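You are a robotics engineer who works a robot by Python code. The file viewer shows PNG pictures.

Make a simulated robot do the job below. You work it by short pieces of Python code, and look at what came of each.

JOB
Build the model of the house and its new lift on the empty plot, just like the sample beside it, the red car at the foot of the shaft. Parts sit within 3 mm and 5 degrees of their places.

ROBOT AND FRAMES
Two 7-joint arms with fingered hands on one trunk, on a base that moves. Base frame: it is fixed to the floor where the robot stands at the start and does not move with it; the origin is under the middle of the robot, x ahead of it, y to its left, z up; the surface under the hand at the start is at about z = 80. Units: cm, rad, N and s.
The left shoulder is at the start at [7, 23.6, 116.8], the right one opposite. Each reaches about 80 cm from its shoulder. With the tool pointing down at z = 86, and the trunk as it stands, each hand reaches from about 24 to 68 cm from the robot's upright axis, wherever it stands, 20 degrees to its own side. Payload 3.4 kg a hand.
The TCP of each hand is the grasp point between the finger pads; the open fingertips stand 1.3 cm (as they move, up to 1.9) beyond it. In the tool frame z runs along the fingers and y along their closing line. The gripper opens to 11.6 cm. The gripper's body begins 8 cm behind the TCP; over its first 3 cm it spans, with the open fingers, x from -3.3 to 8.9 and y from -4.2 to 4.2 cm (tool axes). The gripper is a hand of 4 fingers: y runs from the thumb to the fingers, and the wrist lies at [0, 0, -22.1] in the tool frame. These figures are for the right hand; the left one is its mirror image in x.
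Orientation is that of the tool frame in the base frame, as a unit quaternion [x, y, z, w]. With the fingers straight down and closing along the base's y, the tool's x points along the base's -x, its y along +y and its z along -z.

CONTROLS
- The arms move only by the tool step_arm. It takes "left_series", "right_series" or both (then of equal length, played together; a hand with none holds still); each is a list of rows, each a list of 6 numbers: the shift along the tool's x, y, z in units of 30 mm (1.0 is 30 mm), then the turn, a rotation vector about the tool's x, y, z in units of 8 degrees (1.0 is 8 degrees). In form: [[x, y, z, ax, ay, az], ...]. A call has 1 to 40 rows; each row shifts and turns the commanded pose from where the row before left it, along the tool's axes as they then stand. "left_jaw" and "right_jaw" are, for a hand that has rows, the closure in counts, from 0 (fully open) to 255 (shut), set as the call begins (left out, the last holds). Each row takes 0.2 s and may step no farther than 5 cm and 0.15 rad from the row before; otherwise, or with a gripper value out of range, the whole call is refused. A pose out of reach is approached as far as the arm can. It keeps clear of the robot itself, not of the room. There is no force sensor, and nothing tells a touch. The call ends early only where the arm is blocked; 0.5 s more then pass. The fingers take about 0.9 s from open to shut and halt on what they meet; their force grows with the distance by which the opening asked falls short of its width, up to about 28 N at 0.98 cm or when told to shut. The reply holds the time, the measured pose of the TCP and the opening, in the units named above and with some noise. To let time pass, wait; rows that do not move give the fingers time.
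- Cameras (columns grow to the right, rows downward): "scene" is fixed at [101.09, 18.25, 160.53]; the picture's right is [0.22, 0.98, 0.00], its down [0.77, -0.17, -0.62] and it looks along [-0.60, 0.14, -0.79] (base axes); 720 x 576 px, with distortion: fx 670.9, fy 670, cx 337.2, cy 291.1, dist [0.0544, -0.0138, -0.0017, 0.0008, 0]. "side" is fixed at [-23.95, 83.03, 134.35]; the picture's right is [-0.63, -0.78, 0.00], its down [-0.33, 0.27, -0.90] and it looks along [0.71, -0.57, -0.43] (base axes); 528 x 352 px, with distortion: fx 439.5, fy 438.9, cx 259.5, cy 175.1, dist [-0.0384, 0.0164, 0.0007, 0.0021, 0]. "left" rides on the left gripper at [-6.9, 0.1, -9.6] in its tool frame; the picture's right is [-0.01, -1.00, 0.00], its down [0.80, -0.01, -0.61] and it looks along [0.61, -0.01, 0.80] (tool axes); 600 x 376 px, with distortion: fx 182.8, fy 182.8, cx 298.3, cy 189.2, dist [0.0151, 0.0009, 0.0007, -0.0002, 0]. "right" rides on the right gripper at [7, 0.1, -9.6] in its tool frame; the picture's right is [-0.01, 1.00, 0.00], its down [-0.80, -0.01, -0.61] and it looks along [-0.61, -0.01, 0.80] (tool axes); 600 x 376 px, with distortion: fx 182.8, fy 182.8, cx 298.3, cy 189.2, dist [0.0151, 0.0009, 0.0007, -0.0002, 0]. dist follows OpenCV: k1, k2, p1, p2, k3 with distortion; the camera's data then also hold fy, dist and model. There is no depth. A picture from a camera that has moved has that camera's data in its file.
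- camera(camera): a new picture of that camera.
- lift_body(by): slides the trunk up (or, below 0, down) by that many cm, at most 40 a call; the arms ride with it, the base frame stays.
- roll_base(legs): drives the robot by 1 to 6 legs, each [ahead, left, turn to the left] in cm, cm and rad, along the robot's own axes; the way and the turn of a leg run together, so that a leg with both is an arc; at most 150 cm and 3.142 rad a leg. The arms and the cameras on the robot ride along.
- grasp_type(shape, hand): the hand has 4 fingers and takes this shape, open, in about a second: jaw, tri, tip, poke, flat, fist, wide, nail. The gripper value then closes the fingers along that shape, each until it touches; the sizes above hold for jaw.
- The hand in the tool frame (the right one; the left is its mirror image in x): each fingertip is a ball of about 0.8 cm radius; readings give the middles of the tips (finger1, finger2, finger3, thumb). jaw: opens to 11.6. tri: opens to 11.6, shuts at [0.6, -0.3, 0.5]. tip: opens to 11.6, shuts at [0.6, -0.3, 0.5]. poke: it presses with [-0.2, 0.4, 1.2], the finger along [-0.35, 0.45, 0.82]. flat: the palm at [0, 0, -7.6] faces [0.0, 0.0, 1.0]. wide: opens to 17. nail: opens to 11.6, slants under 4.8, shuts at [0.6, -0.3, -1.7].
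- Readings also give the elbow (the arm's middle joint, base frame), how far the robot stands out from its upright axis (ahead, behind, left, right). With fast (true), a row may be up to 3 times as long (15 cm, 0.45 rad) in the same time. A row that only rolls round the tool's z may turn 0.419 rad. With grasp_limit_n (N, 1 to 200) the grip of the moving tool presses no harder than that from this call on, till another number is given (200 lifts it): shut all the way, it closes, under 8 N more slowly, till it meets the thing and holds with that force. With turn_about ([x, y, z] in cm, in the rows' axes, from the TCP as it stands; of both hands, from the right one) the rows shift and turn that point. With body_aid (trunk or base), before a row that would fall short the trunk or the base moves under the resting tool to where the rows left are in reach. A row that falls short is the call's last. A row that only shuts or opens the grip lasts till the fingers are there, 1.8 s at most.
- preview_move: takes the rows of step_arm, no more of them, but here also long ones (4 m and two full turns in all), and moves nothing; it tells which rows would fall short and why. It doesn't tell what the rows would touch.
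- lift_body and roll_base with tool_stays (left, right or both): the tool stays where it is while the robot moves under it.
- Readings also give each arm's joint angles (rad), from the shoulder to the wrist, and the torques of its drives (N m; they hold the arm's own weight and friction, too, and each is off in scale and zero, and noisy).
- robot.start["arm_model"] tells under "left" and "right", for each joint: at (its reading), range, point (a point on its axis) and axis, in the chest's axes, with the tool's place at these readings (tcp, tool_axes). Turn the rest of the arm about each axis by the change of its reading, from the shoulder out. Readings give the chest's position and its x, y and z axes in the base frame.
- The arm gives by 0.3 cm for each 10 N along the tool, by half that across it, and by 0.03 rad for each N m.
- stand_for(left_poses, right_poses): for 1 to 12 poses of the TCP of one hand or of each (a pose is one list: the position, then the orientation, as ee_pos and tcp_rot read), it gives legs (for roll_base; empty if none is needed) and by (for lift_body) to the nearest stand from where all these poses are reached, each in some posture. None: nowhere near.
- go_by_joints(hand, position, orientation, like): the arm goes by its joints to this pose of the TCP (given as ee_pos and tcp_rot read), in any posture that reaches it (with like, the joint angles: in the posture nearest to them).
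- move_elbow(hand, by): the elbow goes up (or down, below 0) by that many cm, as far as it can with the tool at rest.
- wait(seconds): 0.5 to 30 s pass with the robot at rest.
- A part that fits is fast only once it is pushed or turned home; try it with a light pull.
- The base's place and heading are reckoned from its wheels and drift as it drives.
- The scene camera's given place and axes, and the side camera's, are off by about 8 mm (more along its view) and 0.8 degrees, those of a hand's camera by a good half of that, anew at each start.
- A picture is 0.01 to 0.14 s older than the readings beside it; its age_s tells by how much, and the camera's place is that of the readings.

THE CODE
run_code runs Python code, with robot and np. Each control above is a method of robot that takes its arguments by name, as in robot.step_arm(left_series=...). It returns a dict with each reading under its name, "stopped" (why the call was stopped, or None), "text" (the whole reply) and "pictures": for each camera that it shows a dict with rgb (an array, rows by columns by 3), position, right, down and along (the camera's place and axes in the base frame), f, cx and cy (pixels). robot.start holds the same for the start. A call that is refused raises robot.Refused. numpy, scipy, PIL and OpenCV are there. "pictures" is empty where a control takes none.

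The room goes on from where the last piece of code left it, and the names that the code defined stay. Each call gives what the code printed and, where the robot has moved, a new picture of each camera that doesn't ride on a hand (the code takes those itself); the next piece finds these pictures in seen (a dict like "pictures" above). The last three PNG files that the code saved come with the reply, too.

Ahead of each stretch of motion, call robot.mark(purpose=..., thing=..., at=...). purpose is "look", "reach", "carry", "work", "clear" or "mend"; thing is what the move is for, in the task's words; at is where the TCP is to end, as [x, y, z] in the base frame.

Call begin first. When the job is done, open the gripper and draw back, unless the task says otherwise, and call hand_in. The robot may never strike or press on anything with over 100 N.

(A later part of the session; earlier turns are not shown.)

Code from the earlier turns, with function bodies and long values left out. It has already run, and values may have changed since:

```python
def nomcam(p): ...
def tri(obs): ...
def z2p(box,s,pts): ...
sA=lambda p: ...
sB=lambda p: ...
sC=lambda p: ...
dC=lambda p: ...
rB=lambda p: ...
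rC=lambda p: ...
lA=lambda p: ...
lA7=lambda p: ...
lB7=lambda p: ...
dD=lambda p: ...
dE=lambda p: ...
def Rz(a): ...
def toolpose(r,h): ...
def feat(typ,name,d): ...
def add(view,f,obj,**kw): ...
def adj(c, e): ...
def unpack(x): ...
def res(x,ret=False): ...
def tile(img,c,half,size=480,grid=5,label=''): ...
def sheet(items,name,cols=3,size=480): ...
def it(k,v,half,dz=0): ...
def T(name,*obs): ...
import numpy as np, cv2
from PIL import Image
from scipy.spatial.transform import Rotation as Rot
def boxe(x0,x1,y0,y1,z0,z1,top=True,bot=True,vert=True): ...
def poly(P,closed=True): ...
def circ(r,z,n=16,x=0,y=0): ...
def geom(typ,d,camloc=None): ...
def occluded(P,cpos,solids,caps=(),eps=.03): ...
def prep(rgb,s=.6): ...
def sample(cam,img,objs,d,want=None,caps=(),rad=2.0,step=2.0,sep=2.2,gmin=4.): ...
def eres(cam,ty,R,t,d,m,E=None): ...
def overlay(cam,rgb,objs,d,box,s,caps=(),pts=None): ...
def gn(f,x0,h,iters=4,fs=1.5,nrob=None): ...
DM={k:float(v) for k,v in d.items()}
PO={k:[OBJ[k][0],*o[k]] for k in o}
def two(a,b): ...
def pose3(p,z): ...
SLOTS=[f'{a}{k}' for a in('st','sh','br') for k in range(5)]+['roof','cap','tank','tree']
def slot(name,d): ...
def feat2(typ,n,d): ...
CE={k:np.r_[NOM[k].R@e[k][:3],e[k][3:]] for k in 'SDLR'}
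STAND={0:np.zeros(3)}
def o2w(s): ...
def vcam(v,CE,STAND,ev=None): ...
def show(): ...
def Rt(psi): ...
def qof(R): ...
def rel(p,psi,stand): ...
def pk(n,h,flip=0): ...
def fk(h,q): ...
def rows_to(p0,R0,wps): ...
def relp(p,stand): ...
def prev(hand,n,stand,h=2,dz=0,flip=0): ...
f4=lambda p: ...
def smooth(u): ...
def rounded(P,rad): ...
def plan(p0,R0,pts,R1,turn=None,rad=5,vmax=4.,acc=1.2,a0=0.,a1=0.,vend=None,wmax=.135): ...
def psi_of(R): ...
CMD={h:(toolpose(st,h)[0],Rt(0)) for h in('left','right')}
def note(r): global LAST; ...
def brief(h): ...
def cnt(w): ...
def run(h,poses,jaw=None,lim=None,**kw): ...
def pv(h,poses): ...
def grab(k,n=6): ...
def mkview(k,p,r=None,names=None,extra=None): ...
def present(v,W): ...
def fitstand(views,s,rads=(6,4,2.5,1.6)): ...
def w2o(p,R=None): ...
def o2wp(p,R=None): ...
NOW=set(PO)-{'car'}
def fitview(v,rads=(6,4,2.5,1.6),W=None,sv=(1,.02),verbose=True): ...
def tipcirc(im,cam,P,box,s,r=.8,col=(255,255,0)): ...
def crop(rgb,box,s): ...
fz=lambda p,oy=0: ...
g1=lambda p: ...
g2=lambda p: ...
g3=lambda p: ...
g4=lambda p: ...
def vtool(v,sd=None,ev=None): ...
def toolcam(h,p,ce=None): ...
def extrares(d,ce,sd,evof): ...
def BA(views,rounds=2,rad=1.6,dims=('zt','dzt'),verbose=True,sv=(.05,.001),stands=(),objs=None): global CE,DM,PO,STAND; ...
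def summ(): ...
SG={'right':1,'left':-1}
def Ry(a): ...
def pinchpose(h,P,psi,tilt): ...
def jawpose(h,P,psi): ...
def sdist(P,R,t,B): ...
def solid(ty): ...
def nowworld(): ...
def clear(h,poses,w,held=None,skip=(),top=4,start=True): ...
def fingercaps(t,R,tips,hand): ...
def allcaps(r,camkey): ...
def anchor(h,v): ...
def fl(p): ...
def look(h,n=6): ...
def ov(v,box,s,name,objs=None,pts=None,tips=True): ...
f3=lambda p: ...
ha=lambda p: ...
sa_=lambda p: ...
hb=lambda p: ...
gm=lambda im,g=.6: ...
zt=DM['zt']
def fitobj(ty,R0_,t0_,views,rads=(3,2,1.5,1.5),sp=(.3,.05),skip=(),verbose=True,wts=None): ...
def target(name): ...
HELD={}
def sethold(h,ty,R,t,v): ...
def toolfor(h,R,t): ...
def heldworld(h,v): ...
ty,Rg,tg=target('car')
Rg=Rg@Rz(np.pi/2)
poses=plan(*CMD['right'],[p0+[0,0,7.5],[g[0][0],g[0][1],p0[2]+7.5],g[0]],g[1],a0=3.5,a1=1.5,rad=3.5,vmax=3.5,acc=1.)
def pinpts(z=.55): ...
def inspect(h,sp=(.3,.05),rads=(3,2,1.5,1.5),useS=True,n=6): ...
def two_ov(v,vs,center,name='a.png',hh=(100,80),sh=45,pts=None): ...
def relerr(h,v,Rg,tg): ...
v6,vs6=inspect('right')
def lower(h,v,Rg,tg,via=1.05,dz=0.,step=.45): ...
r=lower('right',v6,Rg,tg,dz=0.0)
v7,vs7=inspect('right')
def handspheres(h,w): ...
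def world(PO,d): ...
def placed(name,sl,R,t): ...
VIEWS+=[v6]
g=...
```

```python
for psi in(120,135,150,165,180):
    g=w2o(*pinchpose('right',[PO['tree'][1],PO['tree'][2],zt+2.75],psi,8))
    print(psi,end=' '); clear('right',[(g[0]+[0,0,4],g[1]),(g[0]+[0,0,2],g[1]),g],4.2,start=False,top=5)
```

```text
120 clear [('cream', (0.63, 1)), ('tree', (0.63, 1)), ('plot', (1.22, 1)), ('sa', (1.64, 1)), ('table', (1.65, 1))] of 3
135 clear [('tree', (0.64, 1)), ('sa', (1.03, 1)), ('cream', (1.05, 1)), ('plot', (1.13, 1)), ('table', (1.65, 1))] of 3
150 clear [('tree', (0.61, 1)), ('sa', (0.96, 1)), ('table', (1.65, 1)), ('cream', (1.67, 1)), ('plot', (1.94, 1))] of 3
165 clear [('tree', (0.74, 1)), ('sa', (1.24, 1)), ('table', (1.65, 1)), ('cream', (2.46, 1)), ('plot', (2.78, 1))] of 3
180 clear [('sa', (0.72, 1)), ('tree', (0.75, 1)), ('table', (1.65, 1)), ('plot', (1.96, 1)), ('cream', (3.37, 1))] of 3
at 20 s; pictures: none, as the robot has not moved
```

```python
def release(h,w,thing):
    robot.mark(purpose='clear',thing=thing,at=fl(CMD[h][0]+[0,0,3])); HELD.pop(h,None); return run(h,[CMD[h]],jaw=cnt(w))
def travel(h,g,zs,turn=None,via=(),a0=2.5,a1=1.0,rad=4,vmax=4,acc=1.2):
    p0=CMD[h][0]; pts=[[p0[0],p0[1],max(zs,p0[2])]]+list(via)+[[g[0][0],g[0][1],max(zs,g[0][2])],g[0]]
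    return plan(*CMD[h],pts,g[1],turn=turn,a0=a0,a1=a1,rad=rad,vmax=vmax,acc=acc)
GR=lambda: w2o(*pinchpose('right',[PO['tree'][1],PO['tree'][2],zt+2.75],140,8))
g=GR(); poses=travel('right',(g[0]+[0,0,4],g[1]),zt+11)
clear('right',poses,4.2)
if pv('right',poses):
    release('right',4.2,'red car')
    robot.mark(purpose='reach',thing='tree',at=fl(g[0])); r=run('right',poses)
    v8=look('right'); fitview(v8,rads=(3,2,1.6,1.6),sv=(.15,.003)); vs8=mkview('S',grab('S',4),names=set(NOW))
    Wd=world(PO,DM); R,t=fitobj('tree',*Wd['tree'][1:],[v8,vs8],skip={'tree'},sp=(.3,.002,.002))
    two_ov(v8,vs8,t+[0,0,3],hh=(110,110),sh=45)
    fitobj('car',*Wd['p_car'][1:],[vs8],skip={'p_car'},sp=(.1,.01,.1))
```

```text
clear [('p_car', (1.25, 0)), ('tree', (1.54, 15)), ('sa', (2.82, 15)), ('plot', (2.91, 0))] of 16
preview 16 rows: every row is in reach
right t 21.6 stop None pos [43.35 15.9  86.24] psi 55.8 err [ 0.163  0.201 -0.113] [-0.16  0.13 -0.02] w 4.24 
   q [1.325, 0.749, -1.592, 2.065, -1.885, 1.285, 1.93] elbow [30.44, -16.62, 111.26] chest [2.55, 23.57, 116.52]
right t 25.4 stop None pos [54.54  9.73 87.29] psi 139.7 err [0.104 0.171 0.019] [-0.35  0.06 -0.13] w 4.21 
   q [1.4, 0.548, -1.548, 1.354, -1.566, 1.489, -0.07] elbow [33.92, -11.84, 112.52] chest [2.69, 23.59, 116.75]
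view R e [-0.016 -0.038 -0.075] [-0.04  0.13  0.1 ] med 0.58 n 1866
fit tree t [56.018  8.857 79.595] yaw -6.0 tilt [-0. -0.] shift [ 0.024 -0.026  0.043] [ 0. -0.  0.] n [48, 19] med 0.58 sd [0.013 0.011 0.03  0.107 0.107 0.114]
fit car t [42.36  14.65  81.153] yaw 97.0 tilt [ 0.4 -0.1] shift [-0.005 -0.071  0.   ] [0.1 0.4 1. ] n [31] med 0.36 sd [0.062 0.025 0.082 0.457 0.452 1.127]
at 25 s; pictures: scene, side, a.png
```

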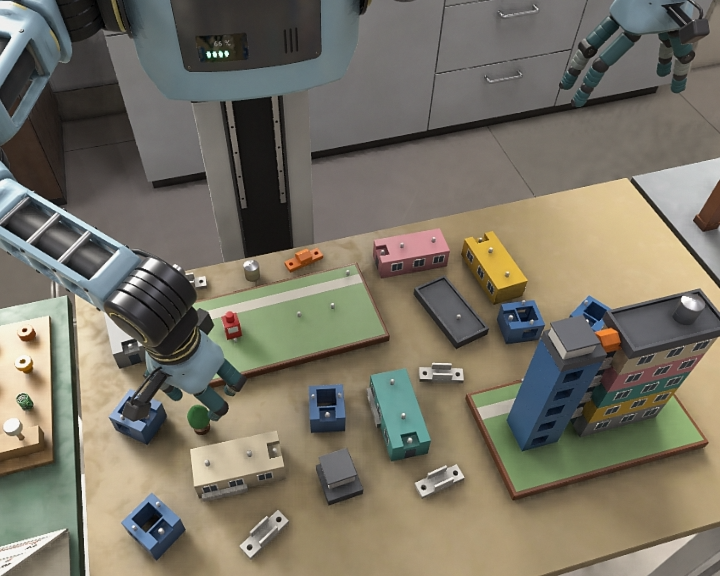

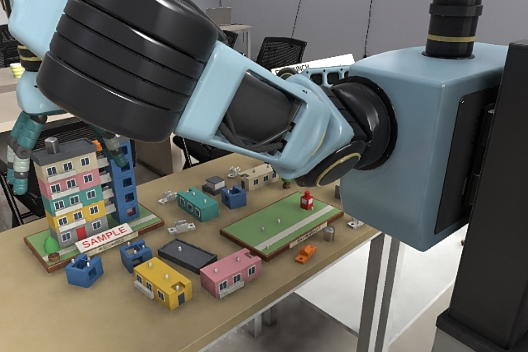

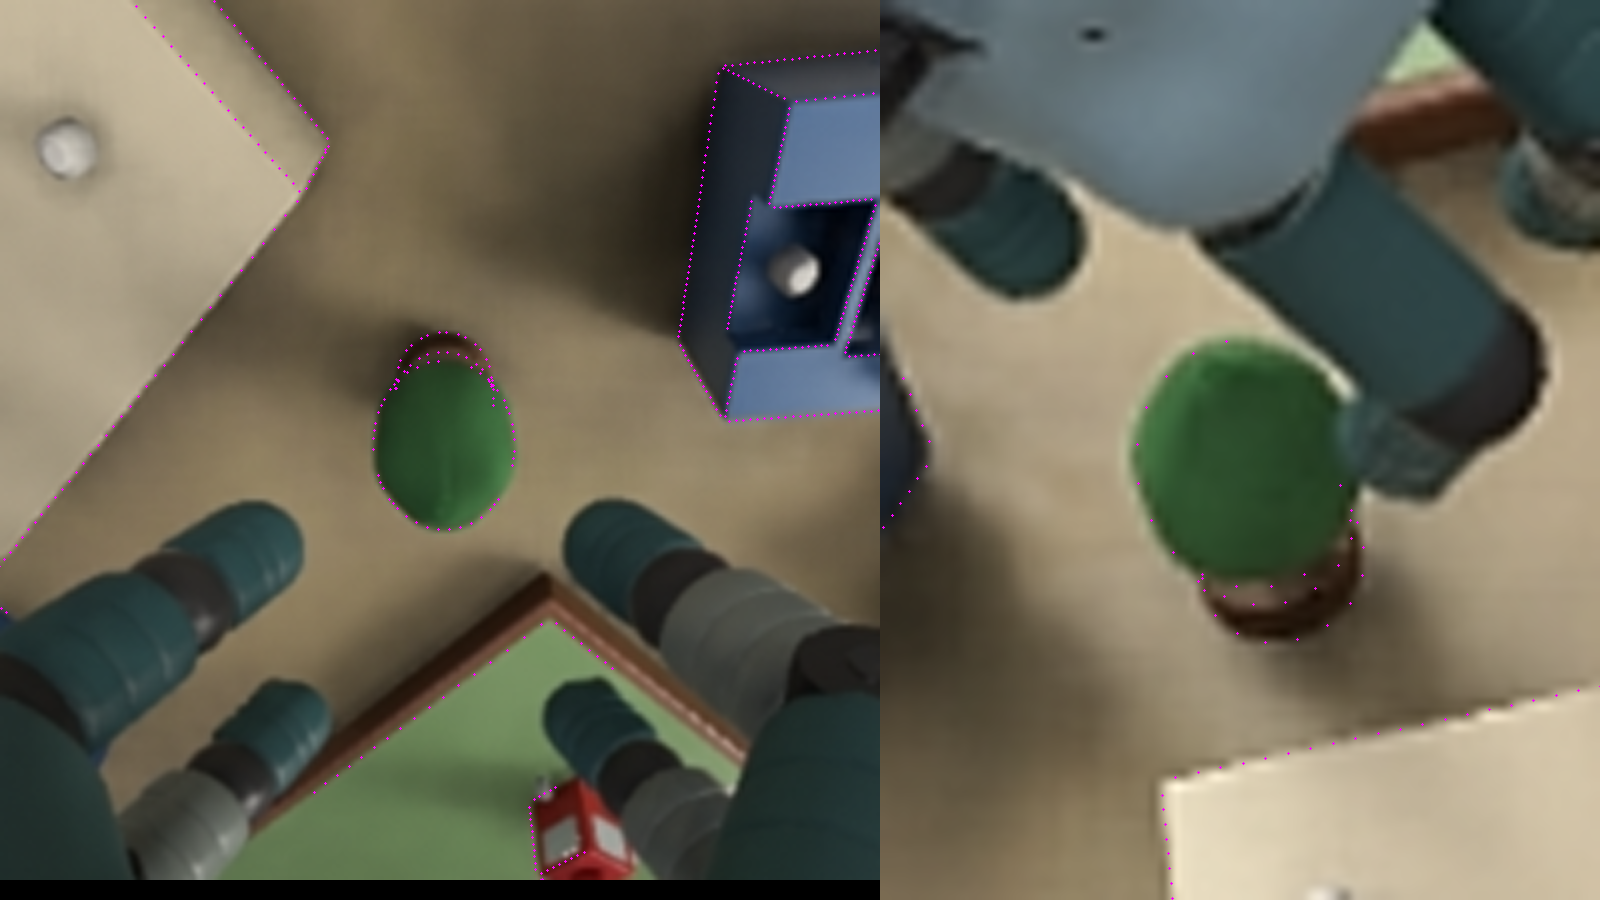

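```python
VIEWS+=[v8]; BA(VIEWS,2,dims=['zt','dzt'],stands=(1,),sv=(.07,.0012)); summ(); zt=DM['zt']; print(PO['tree'],PO['p_car'])
```

```text
n 18866 med 0.41 rms 0.95
n 18880 med 0.41 rms 0.94
zt 79.61 dzt 0.2 PH 1.6 {0: array([0., 0., 0.]), 1: array([0.241, 0.297, 0.003])} plot [41.501 22.697] 5.92
[[-0.042  0.045  0.037 -0.01  -0.006  0.005]
 [ 0.053 -0.04   0.06  -0.015 -0.079 -0.042]
 [-0.    -0.051 -0.092  0.006  0.002 -0.005]
 [ 0.106  0.209  0.043  0.007  0.016 -0.057]
 [ 0.007 -0.008 -0.004  0.08   0.     0.052]
 [ 0.018 -0.045  0.032  0.087  0.058  0.048]
 [ 0.001 -0.071  0.047 -0.146  0.108 -0.025]
 [-0.131 -0.021 -0.088  0.028 -0.074 -0.064]
 [-0.001 -0.014 -0.05  -0.055  0.099  0.095]]
S [-0.306 -0.863 -0.578] [-0.425  0.567  0.818]
D [ 0.051 -0.084  0.284] [ 0.004 -0.27  -0.102]
L [-0.25   0.103 -0.364] [-0.007  0.029  0.07 ]
R [ 0.309 -0.173 -0.737] [ 0.418 -0.21   0.15 ]
['tree', np.float64(55.9785558616902), np.float64(8.875494146829766), np.float64(-0.10993435692317252)] ['car', np.float64(42.45787821580951), np.float64(14.548960693494866), np.float64(1.9216683901276874), 'car']
at 25 s; pictures: none, as the robot has not moved
```

```python
anchor('right',v8); g=GR(); poses=plan(*CMD['right'],[g[0]],g[1],acc=.8); clear('right',poses,4.2)
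r=run('right',poses); r=run('right',[CMD['right']],jaw=255,lim=8); print(r['right_fingertips'])
def grabbed(h,name,sp=(.3,.02,.1),hh=(90,90),sh=45):
    NOW.discard(name); v=look(h); ty,R,t=world(PO,DM)[name]; v['extra']={'held':(ty,R,t)}; fitview(v,rads=(3,2,1.6,1.6),sv=(.15,.003))
    vs=mkview('S',grab('S',4),names=set(NOW)); R,t=fitobj(ty,R,t,[v,vs],sp=sp,rads=(4,3,2,1.5))
    v['extra']={'held':(ty,R,t)}; vs['extra']={'held':(ty,R,t)}; sethold(h,ty,R,t,v); anchor(h,v); two_ov(v,vs,t+[0,0,2.5],hh=hh,sh=sh); return v,vs
v9,vs9=grabbed('right','tree',sp=(.3,.03,.002))
```

```text
clear [('tree', (0.54, 2)), ('sa', (0.93, 3)), ('cream', (1.23, 3)), ('plot', (1.36, 3))] of 4
right t 26.7 stop None pos [54.29  9.65 83.37] psi 140.1 err [-0.162  0.081  0.082] [ 0.   -0.07  0.31] w 4.21 
   q [1.335, 0.536, -1.571, 1.319, -1.599, 1.414, -0.103] elbow [33.56, -11.84, 110.51] chest [2.69, 23.59, 116.75]
right t 28.1 stop None pos [54.28  9.64 83.37] psi 140.1 err [-0.172  0.071  0.082] [ 0.11 -0.11  0.3 ] w 1.85 
   q [1.335, 0.536, -1.571, 1.321, -1.599, 1.414, -0.103] elbow [33.6, -11.94, 110.9] chest [2.69, 23.59, 116.75]
[[1.84, 2.28, 0.53], [-1.89, 1.06, 0.53], [-1.97, -1.12, 0.5], [1.9, -2.09, 0.53]]
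view R e [-0.03   0.026  0.04 ] [-0.15  0.05  0.07] med 0.56 n 1668
fit tree t [55.996  8.813 79.735] yaw -6.3 tilt [-0.7 -0.3] shift [ 0.018 -0.063  0.124] [ 0.3 -0.7 -0. ] n [77, 13] med 0.49 sd [0.013 0.011 0.027 0.275 0.288 0.114]
at 28 s; pictures: scene, side, a.png
```

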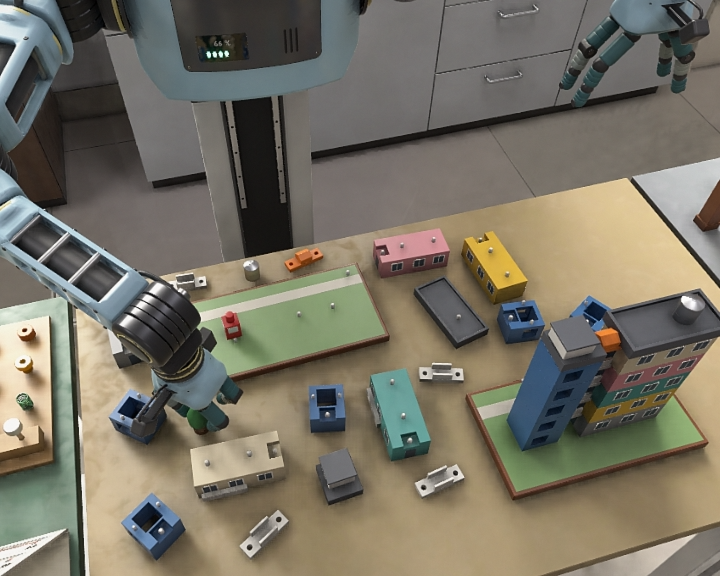

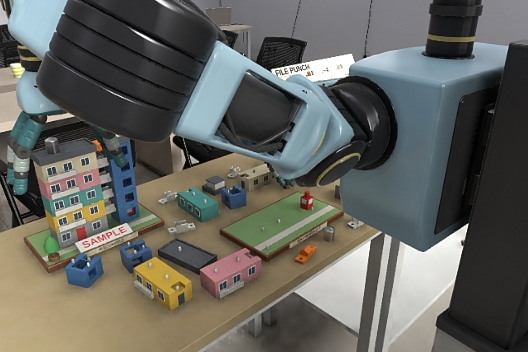

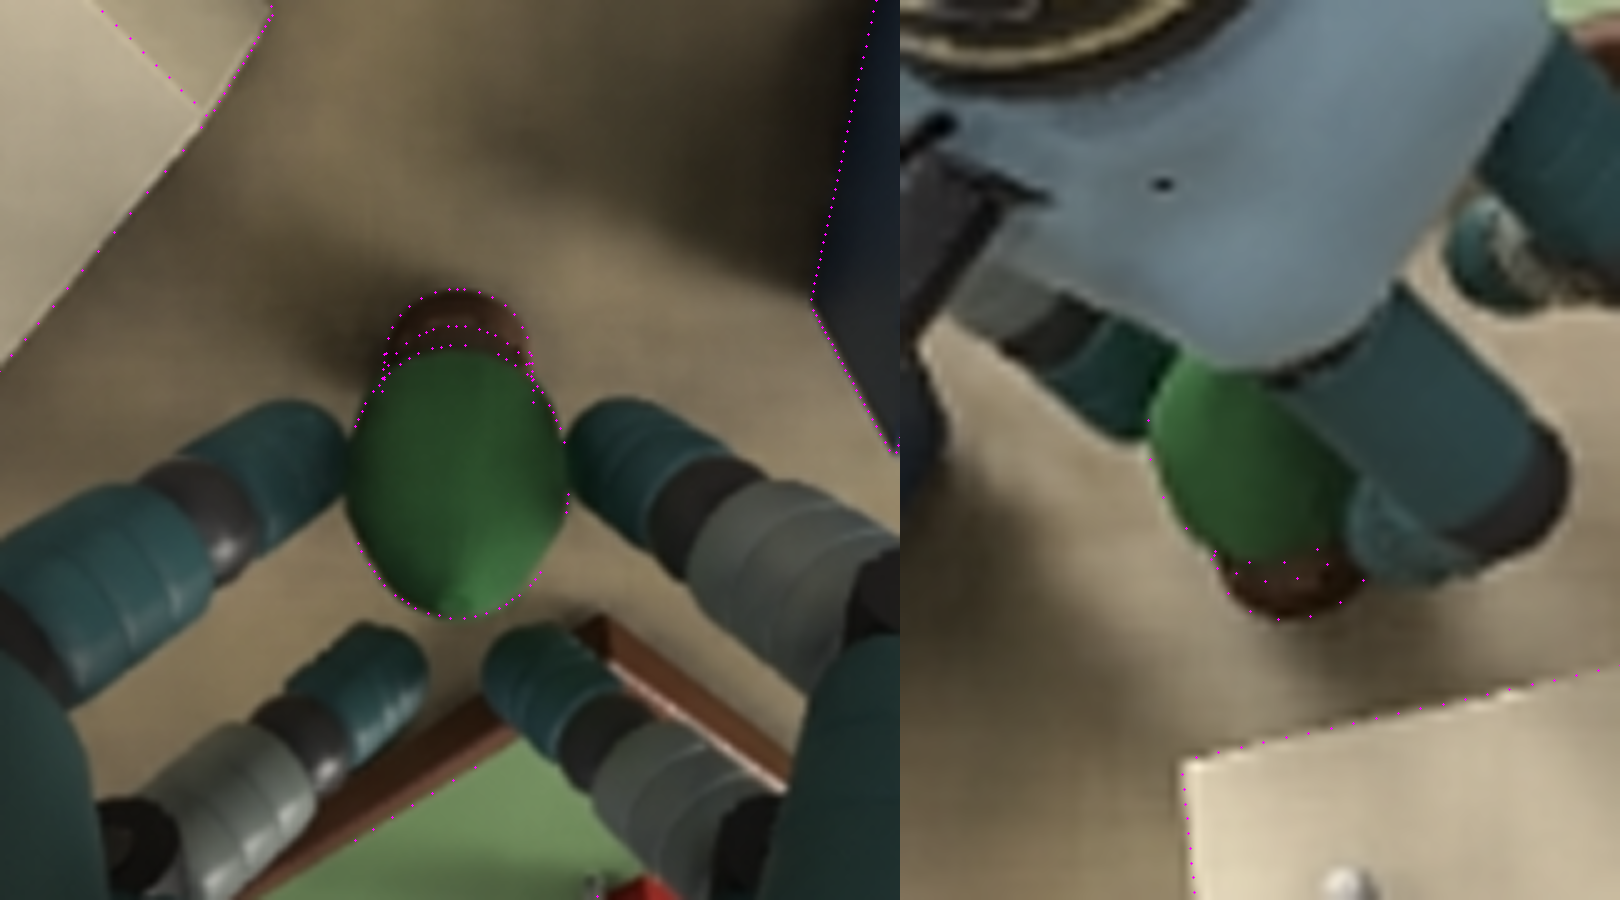

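```python
PO['p_car'][1:4]=[42.35,14.64,np.radians(96.5)]
ty,R,t=v9['extra']['held']; TB=(R.copy(),t.copy()); Ru=Rz(np.arctan2(R[1,0],R[0,0])); tu=np.array([t[0],t[1],zt]); sethold('right','tree',Ru,tu,v9)
ty,_,tg=target('tree'); Rg=Ru@Rz(np.radians(10))
g=toolfor('right',Rg,tg+[0,0,1.5]); poses=travel('right',g,CMD['right'][0][2]+6,a0=3,rad=3,vmax=3.5,acc=1.)
clear('right',poses,2.8,held=HELD['right'],top=7)
if pv('right',poses):
    robot.mark(purpose='carry',thing='tree',at=fl(g[0]-[0,0,1.5])); r=run('right',poses); print(r['right_fingertips'])
    v10,vs10=inspect('right',sp=(.3,.05,.002)); relerr('right',v10,Rg,tg); two_ov(v10,vs10,tg+[0,0,3],hh=(75,75),sh=35,pts=pinpts())
```

```text
clear [('table/part', (0.34, 0)), ('plot/part', (0.95, 14)), ('sa', (1.52, 0)), ('plot', (1.6, 0)), ('cream', (1.64, 0)), ('pink', (1.91, 14)), ('table', (1.96, 0))] of 15
preview 15 rows: every row is in reach
right t 31.6 stop None pos [33.08 34.08 86.44] psi 150.0 err [-0.195  0.137  0.07 ] [ 0.39 -0.11 -0.02] w 1.54 
   q [1.367, 0.028, -1.653, 1.698, -1.676, 1.424, 0.623] elbow [36.05, 1.9, 110.91] chest [2.57, 23.7, 116.59]
[[1.86, 2.03, 0.37], [-1.91, 0.64, 0.46], [-1.96, -0.48, 0.33], [1.89, -1.74, 0.41]]
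view R e [-0.093 -0.01  -0.06 ] [ 0.11 -0.07 -0.23] med 0.67 n 672
fit tree t [34.802 33.45  82.91 ] yaw 3.5 tilt [-0.7 -1.1] shift [0.027 0.03  0.146] [ 0.7 -0.7  0. ] n [62, 17] med 0.65 sd [0.016 0.012 0.04  0.314 0.406 0.114]
part vs seat (seat axes): d [-0.097  0.083  1.699] rot [ 1.03 -0.76 -0.23]
at 32 s; pictures: scene, side, a.png
```

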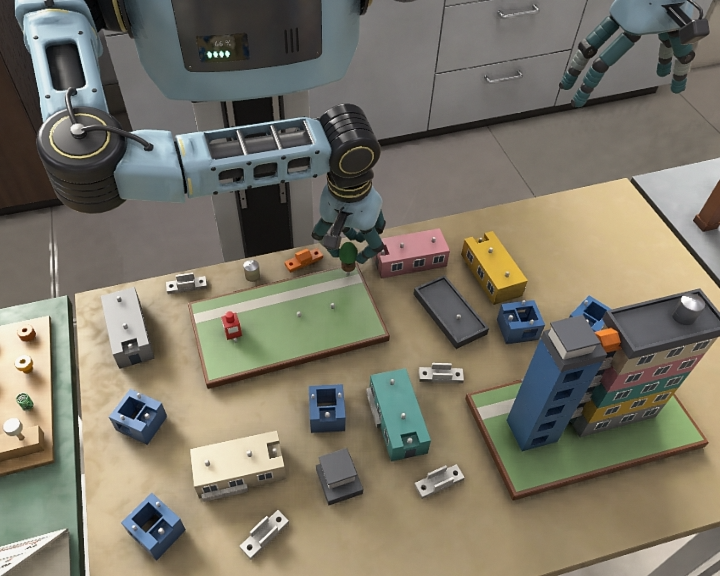

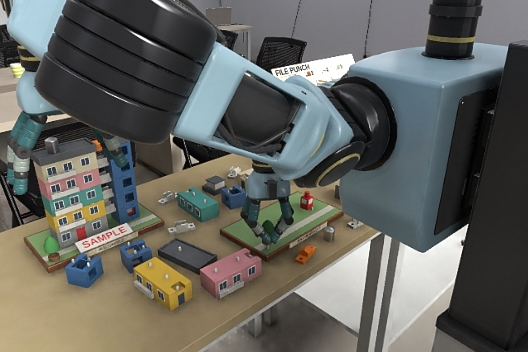

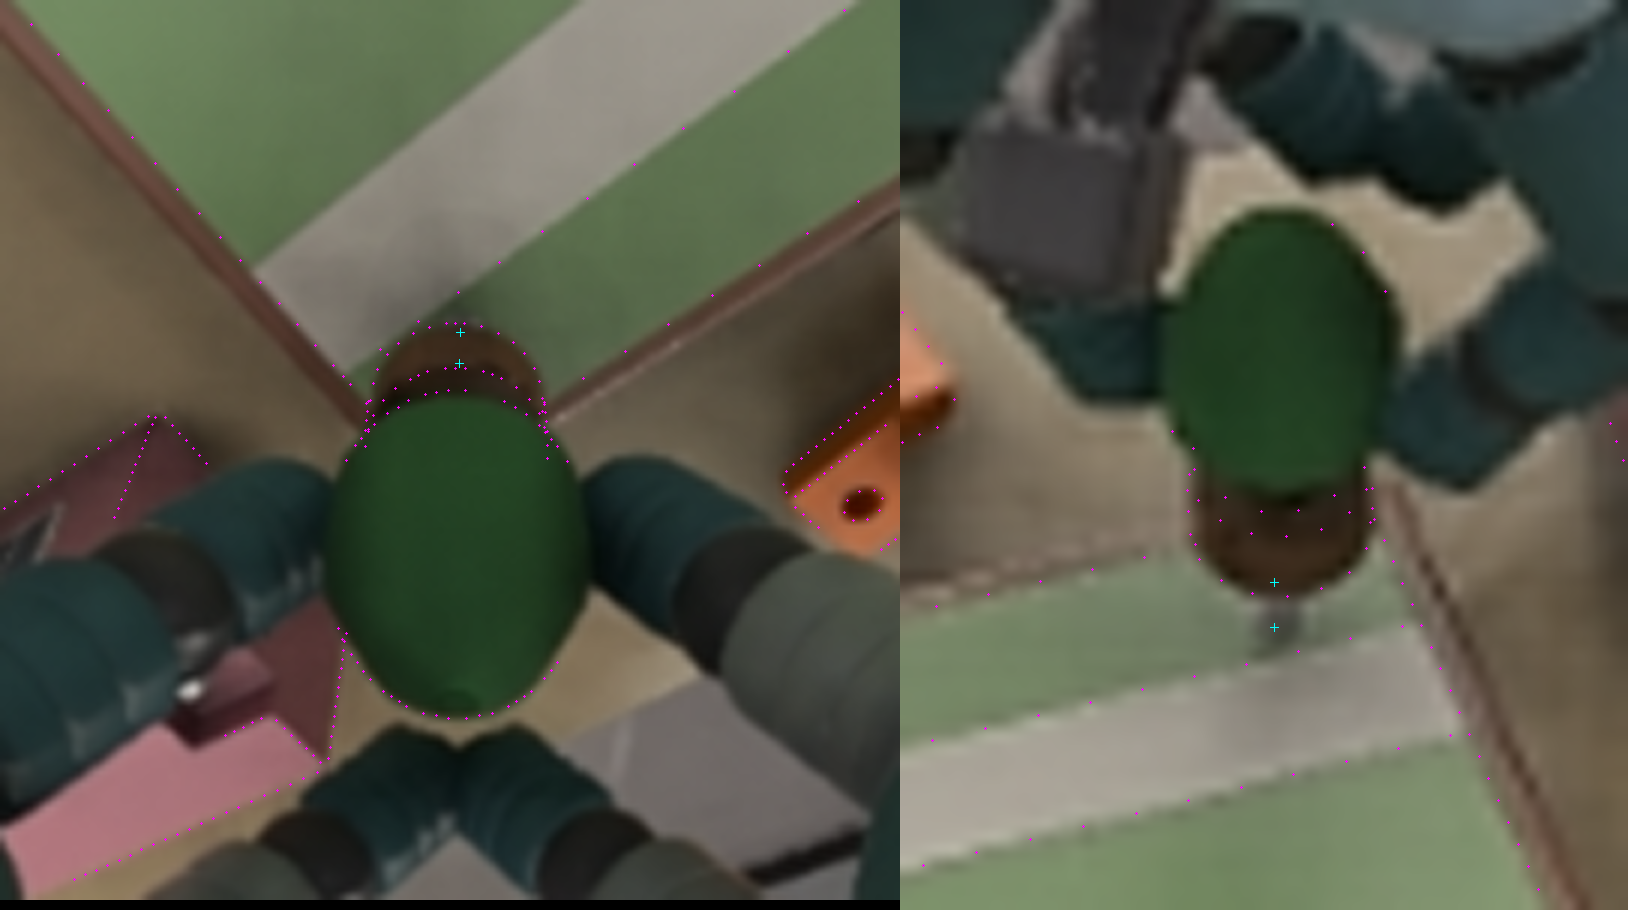

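```python
ty,R,t=v10['extra']['held']; Ru=Rot.from_rotvec(np.radians([.3,0,0])).as_matrix()@Rz(np.arctan2(R[1,0],R[0,0])); sethold('right','tree',Ru,t-[0,0,.12],v10); Rg=Rz(np.arctan2(R[1,0],R[0,0]))
g=toolfor('right',Rg,tg); clear('right',[g],2.6,start=False); clear('right',[g],3.8,start=False)
r=lower('right',v10,Rg,tg,dz=0.0); print(r['right_fingertips'],r['right_joint torques'])
v11,vs11=inspect('right',sp=(.3,.05,.002)); relerr('right',v11,Rg,tg); two_ov(v11,vs11,tg+[0,0,3],hh=(75,75),sh=35,pts=pinpts())
```

```text
clear [('pink', (1.09, 0)), ('plot', (1.6, 0)), ('table', (3.2, 0)), ('orange', (4.2, 0))] of 1
clear [('pink', (0.9, 0)), ('plot', (1.6, 0)), ('table', (3.2, 0)), ('orange', (3.8, 0))] of 1
right t 32.8 stop None pos [33.24 33.95 85.07] psi 149.9 err [-0.012  0.039  0.224] [-0.14  0.13  0.11] w 1.54 
   q [1.346, 0.021, -1.679, 1.676, -1.693, 1.405, 0.611] elbow [35.91, 1.94, 110.17] chest [2.58, 23.72, 116.59]
[[1.86, 2.03, 0.37], [-1.91, 0.64, 0.46], [-1.96, -0.48, 0.33], [1.93, -1.98, 0.33]] [9.47, -0.86, 4.84, 1.89, -0.03, -0.31, 0.08]
view R e [-0.159 -0.034  0.01 ] [ 0.   -0.09 -0.11] med 0.79 n 550
fit tree t [34.831 33.35  81.245] yaw 3.4 tilt [-1.4 -0.3] shift [-0.044  0.02   0.026] [ 0.5 -1.4  0. ] n [66, 19] med 0.45 sd [0.016 0.012 0.041 0.32  0.392 0.114]
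part vs seat (seat axes): d [-0.074 -0.018  0.034] rot [ 0.23 -1.38 -0.01]
at 33 s; pictures: scene, side, a.png
```

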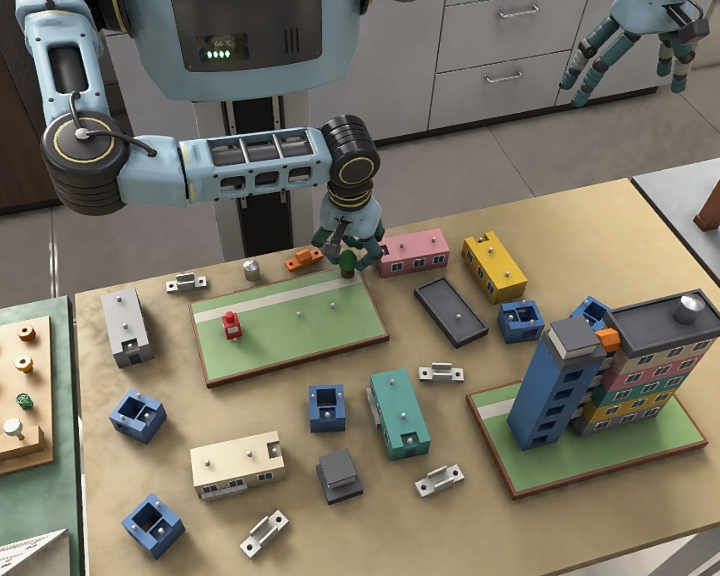

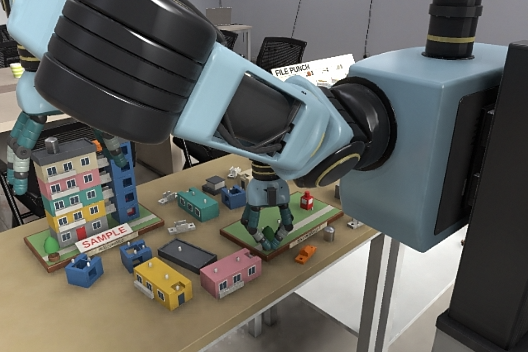

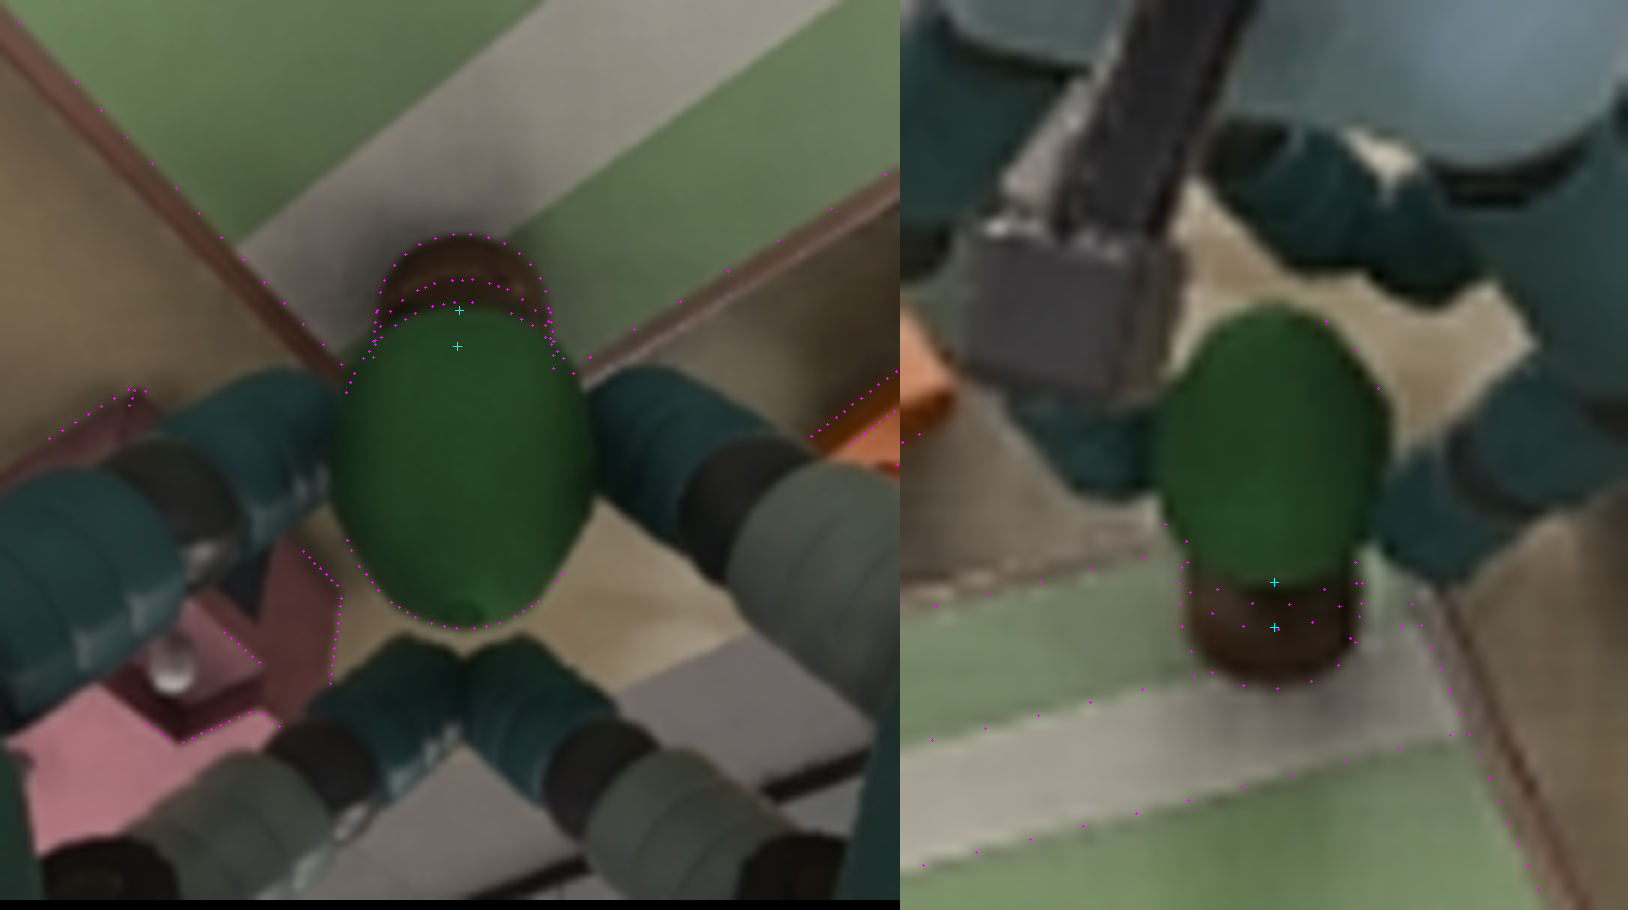

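```python
placed('p_tree','tree',Rg,tg); anchor('right',v11)
def gpose(h,name,hz,flip=0): return w2o(*jawpose(h,[PO[name][1],PO[name][2],DM['zt']+hz],np.degrees(PO[name][3])+90+flip))
def hoverlook(h,name,hh=(130,110),sh=60,sp=(.3,.002,.1)):
    v=look(h); v['skip']=set(); fitview(v,rads=(3,2,1.6,1.6),sv=(.15,.003)); vs=mkview('S',grab('S',4),names=set(NOW))
    ty,R,t=world(PO,DM)[name]; R,t=fitobj(ty,R,t,[v,vs],skip={name},sp=sp); two_ov(v,vs,t+[0,0,2],hh=hh,sh=sh); anchor(h,v)
    return v,vs,R,t
g=gpose('right','grey',2.8); poses=travel('right',(g[0]+[0,0,4],g[1]),zt+12,a0=4)
clear('right',poses,7.0); clear('right',[g],7.0,start=False)
if pv('right',poses):
    release('right',4.2,'tree')
    robot.mark(purpose='reach',thing='grey ground storey',at=fl(g[0])); r=run('right',poses,jaw=cnt(7.0))
    v12,vs12,R,t=hoverlook('right','grey')
```

```text
clear [('pink', (0.4, 0)), ('p_tree', (2.03, 0)), ('plot', (2.22, 0)), ('grey', (2.72, 15))] of 16
clear [('grey', (1.0, 0)), ('table', (1.8, 0)), ('b1', (4.01, 0)), ('plot', (4.09, 0))] of 1
preview 16 rows: every row is in reach
right t 34.0 stop None pos [33.22 33.92 85.08] psi 149.9 err [-0.006  0.041  0.226] [-0.1   0.1   0.13] w 4.26 
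   q [1.346, 0.023, -1.679, 1.677, -1.693, 1.405, 0.611] elbow [36.06, 2.09, 110.0] chest [2.57, 23.7, 116.59]
right t 37.7 stop None pos [38.29 -0.72 87.27] psi -171.1 err [ 0.044 -0.032  0.143] [-0.   -0.   -0.12] w 6.96 
   q [1.405, 1.237, -1.656, 2.267, -1.772, 1.421, -0.686] elbow [20.73, -25.44, 114.36] chest [2.61, 23.47, 116.69]
view R e [-0.079  0.048 -0.049] [-0.17  0.16 -0.01] med 0.65 n 566
fit st t [38.483 -0.281 79.59 ] yaw 99.1 tilt [-0.1 -0.1] shift [-0.006  0.005 -0.021] [ 0.1 -0.1 -0.1] n [251, 111] med 0.37 sd [0.005 0.007 0.011 0.102 0.064 0.056]
at 38 s; pictures: scene, side, a.png
```

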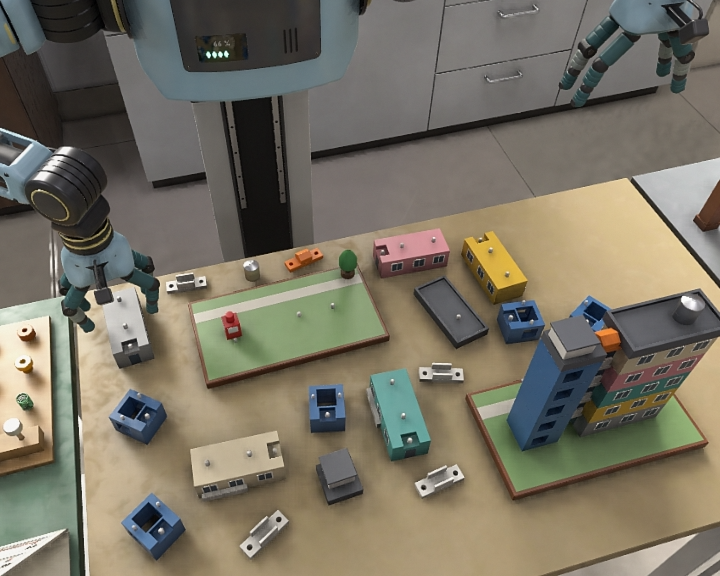

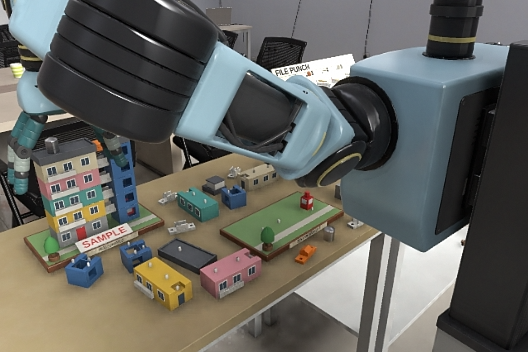

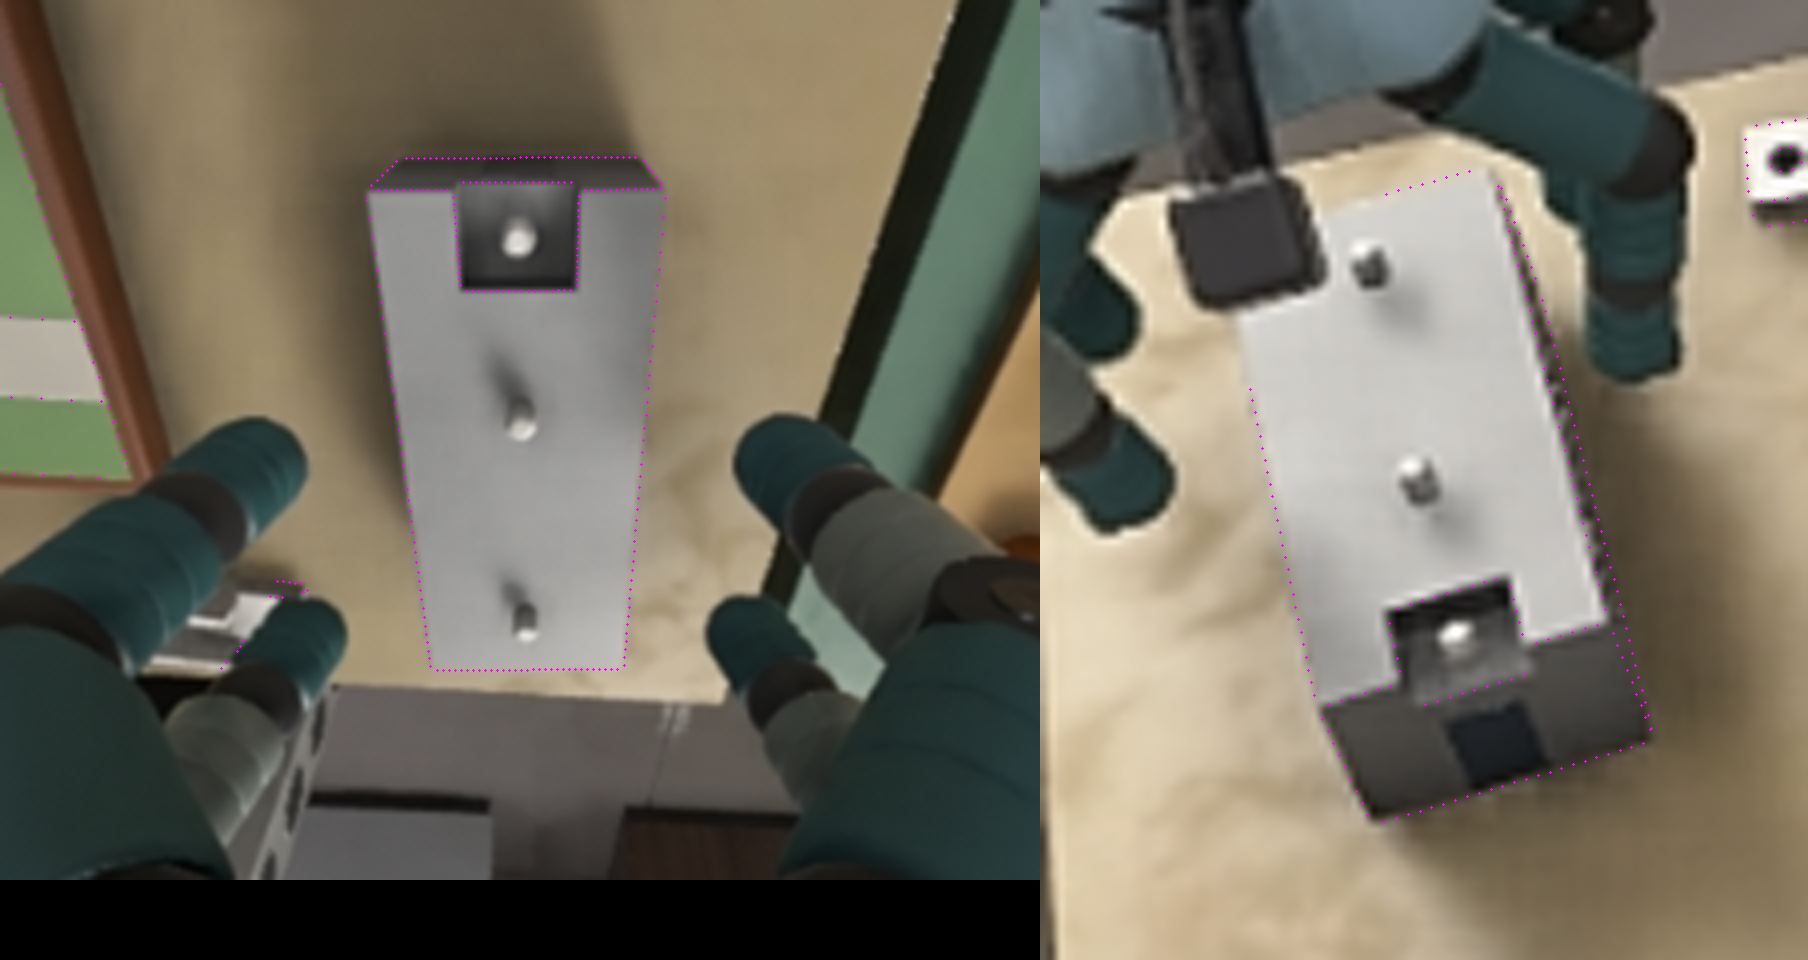

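```python
def descend_close(h,g,w,lim):
    poses=plan(*CMD[h],[g[0]],g[1],acc=.9); run(h,poses); r=run(h,[CMD[h]],jaw=255,lim=lim); print(r[h+'_fingertips']); return r
descend_close('right',gpose('right','grey',2.8),7,16)
v13,vs13=grabbed('right','grey',hh=(130,130),sh=60)
ty,Rg,tg=target('st0'); g=toolfor('right',Rg,tg+[0,0,1.5])
poses=travel('right',g,CMD['right'][0][2]+8,a0=2.5,a1=3,rad=4,vmax=3.6,acc=1.1); clear('right',poses,5,held=HELD['right'],top=7); pv('right',poses)
```

```text
right t 39.0 stop None pos [38.04 -0.77 83.15] psi -170.9 err [-0.206 -0.082  0.023] [ 0.35 -0.09 -0.  ] w 6.96 
   q [1.318, 1.213, -1.705, 2.222, -1.871, 1.326, -0.682] elbow [20.99, -24.8, 112.75] chest [2.61, 23.47, 116.69]
right t 40.6 stop None pos [38.05 -0.78 83.13] psi -170.8 err [-0.196 -0.092  0.003] [0.34 0.03 0.11] w 4.48 
   q [1.318, 1.213, -1.705, 2.222, -1.871, 1.326, -0.684] elbow [20.99, -24.8, 112.75] chest [2.62, 23.47, 116.69]
[[1.91, 3.13, 0.41], [-1.95, 2.96, 0.45], [-1.83, -2.96, 0.4], [1.85, -3.0, 0.34]]
view R e [-0.235 -0.055 -0.261] [ 0.12 -0.06 -0.03] med 0.68 n 239
fit st t [38.437 -0.271 79.512] yaw 98.7 tilt [-0.3 -0.5] shift [-0.052  0.016 -0.098] [ 0.5 -0.3 -0.6] n [270, 98] med 0.54 sd [0.004 0.01  0.007 0.156 0.053 0.044]
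clear [('table/part', (0.21, 0)), ('plot/part', (0.65, 19)), ('table', (1.84, 0)), ('p_car/part', (1.87, 14)), ('p_tree/part', (2.08, 19)), ('plot', (3.1, 19)), ('p_car', (3.58, 10))] of 20
preview 20 rows: every row is in reach
at 41 s; pictures: scene, side, a.png
```

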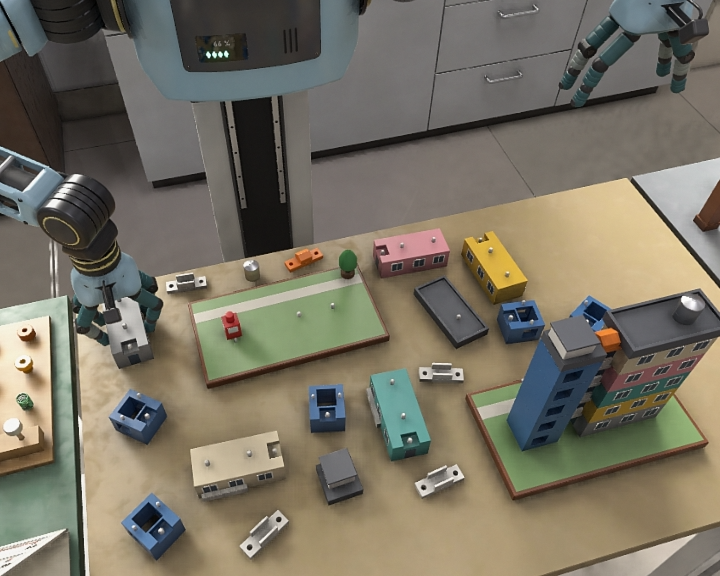

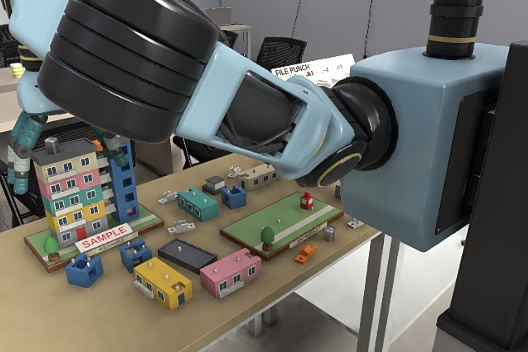

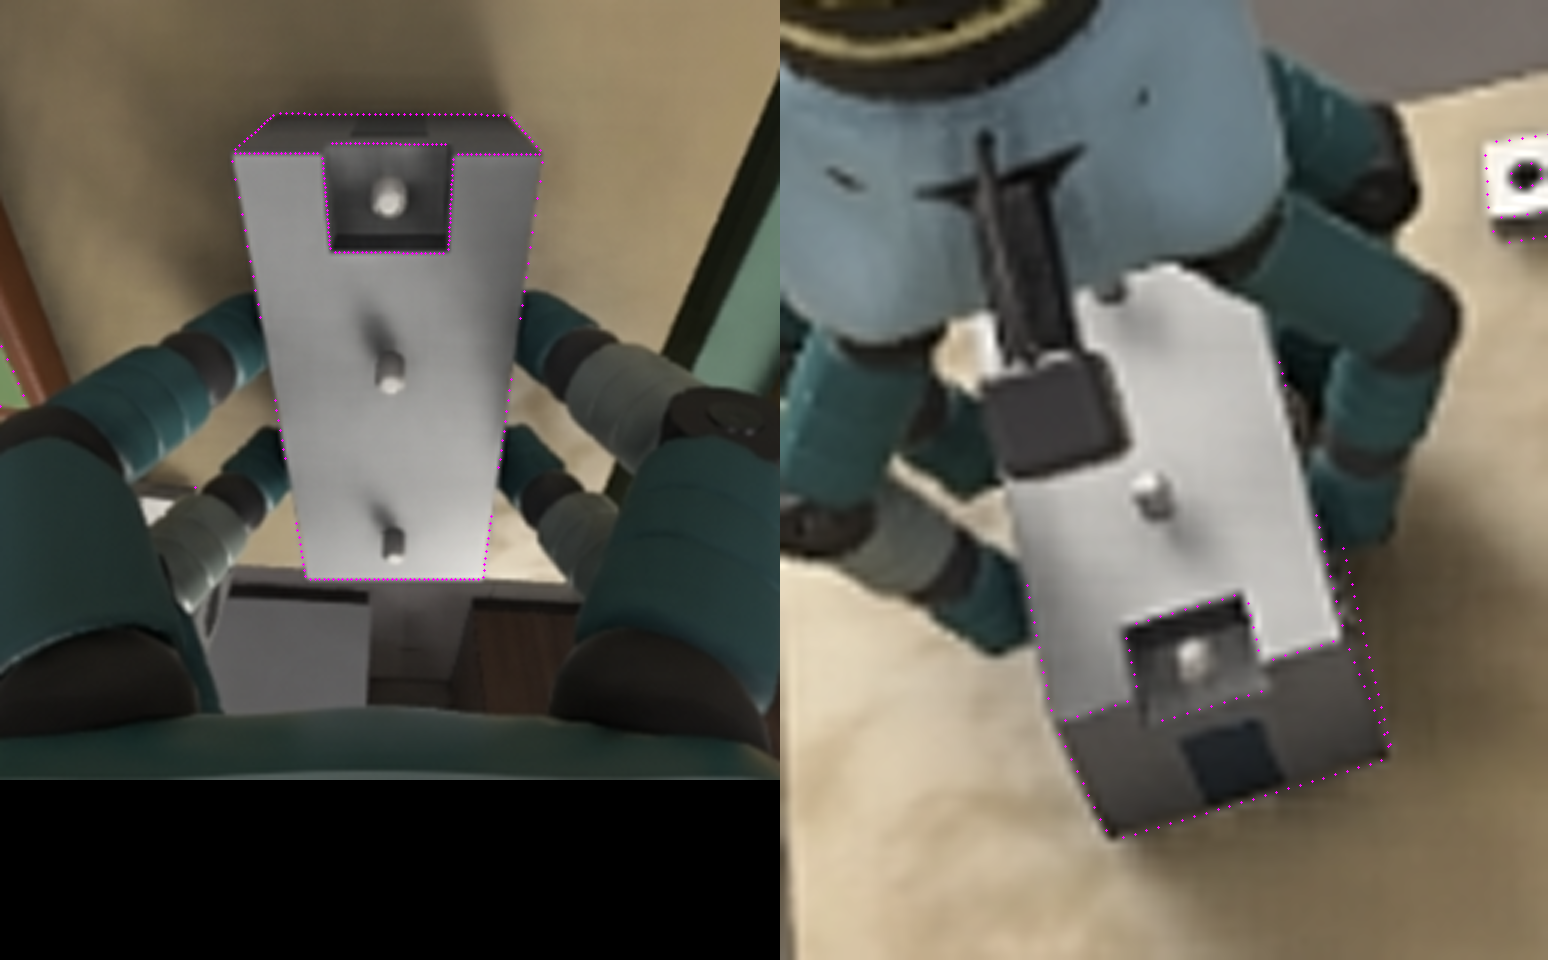

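```python
robot.mark(purpose='carry',thing='grey ground storey',at=fl(g[0]-[0,0,1.5])); r=run('right',poses); print(r['right_fingertips'])
v14,vs14=inspect('right'); relerr('right',v14,Rg,tg); two_ov(v14,vs14,tg+[0,0,4],hh=(150,150),sh=60,pts=pinpts())
```

```text
right t 45.2 stop None pos [40.95 25.85 86.15] psi 96.3 err [-0.07   0.06   0.068] [-0.44 -0.09  0.09] w 4.46 
   q [1.346, 0.246, -1.614, 1.742, -1.806, 1.513, 1.393] elbow [35.91, -3.95, 110.84] chest [2.64, 23.66, 116.97]
[[1.91, 3.13, 0.41], [-1.95, 2.96, 0.45], [-1.83, -2.96, 0.4], [1.88, -2.93, 0.34]]
view R e [-0.007  0.082 -0.002] [-0.08 -0.12 -0.02] med 0.55 n 1030
fit st t [41.048 26.212 82.698] yaw 6.0 tilt [0.  0.3] shift [-0.025  0.003 -0.036] [0.1 0.2 0.1] n [283, 117] med 0.36 sd [0.01  0.004 0.006 0.055 0.165 0.047]
part vs seat (seat axes): d [-0.089  0.043  1.488] rot [-0.32  0.07  0.11]
at 45 s; pictures: scene, side, a.png
```

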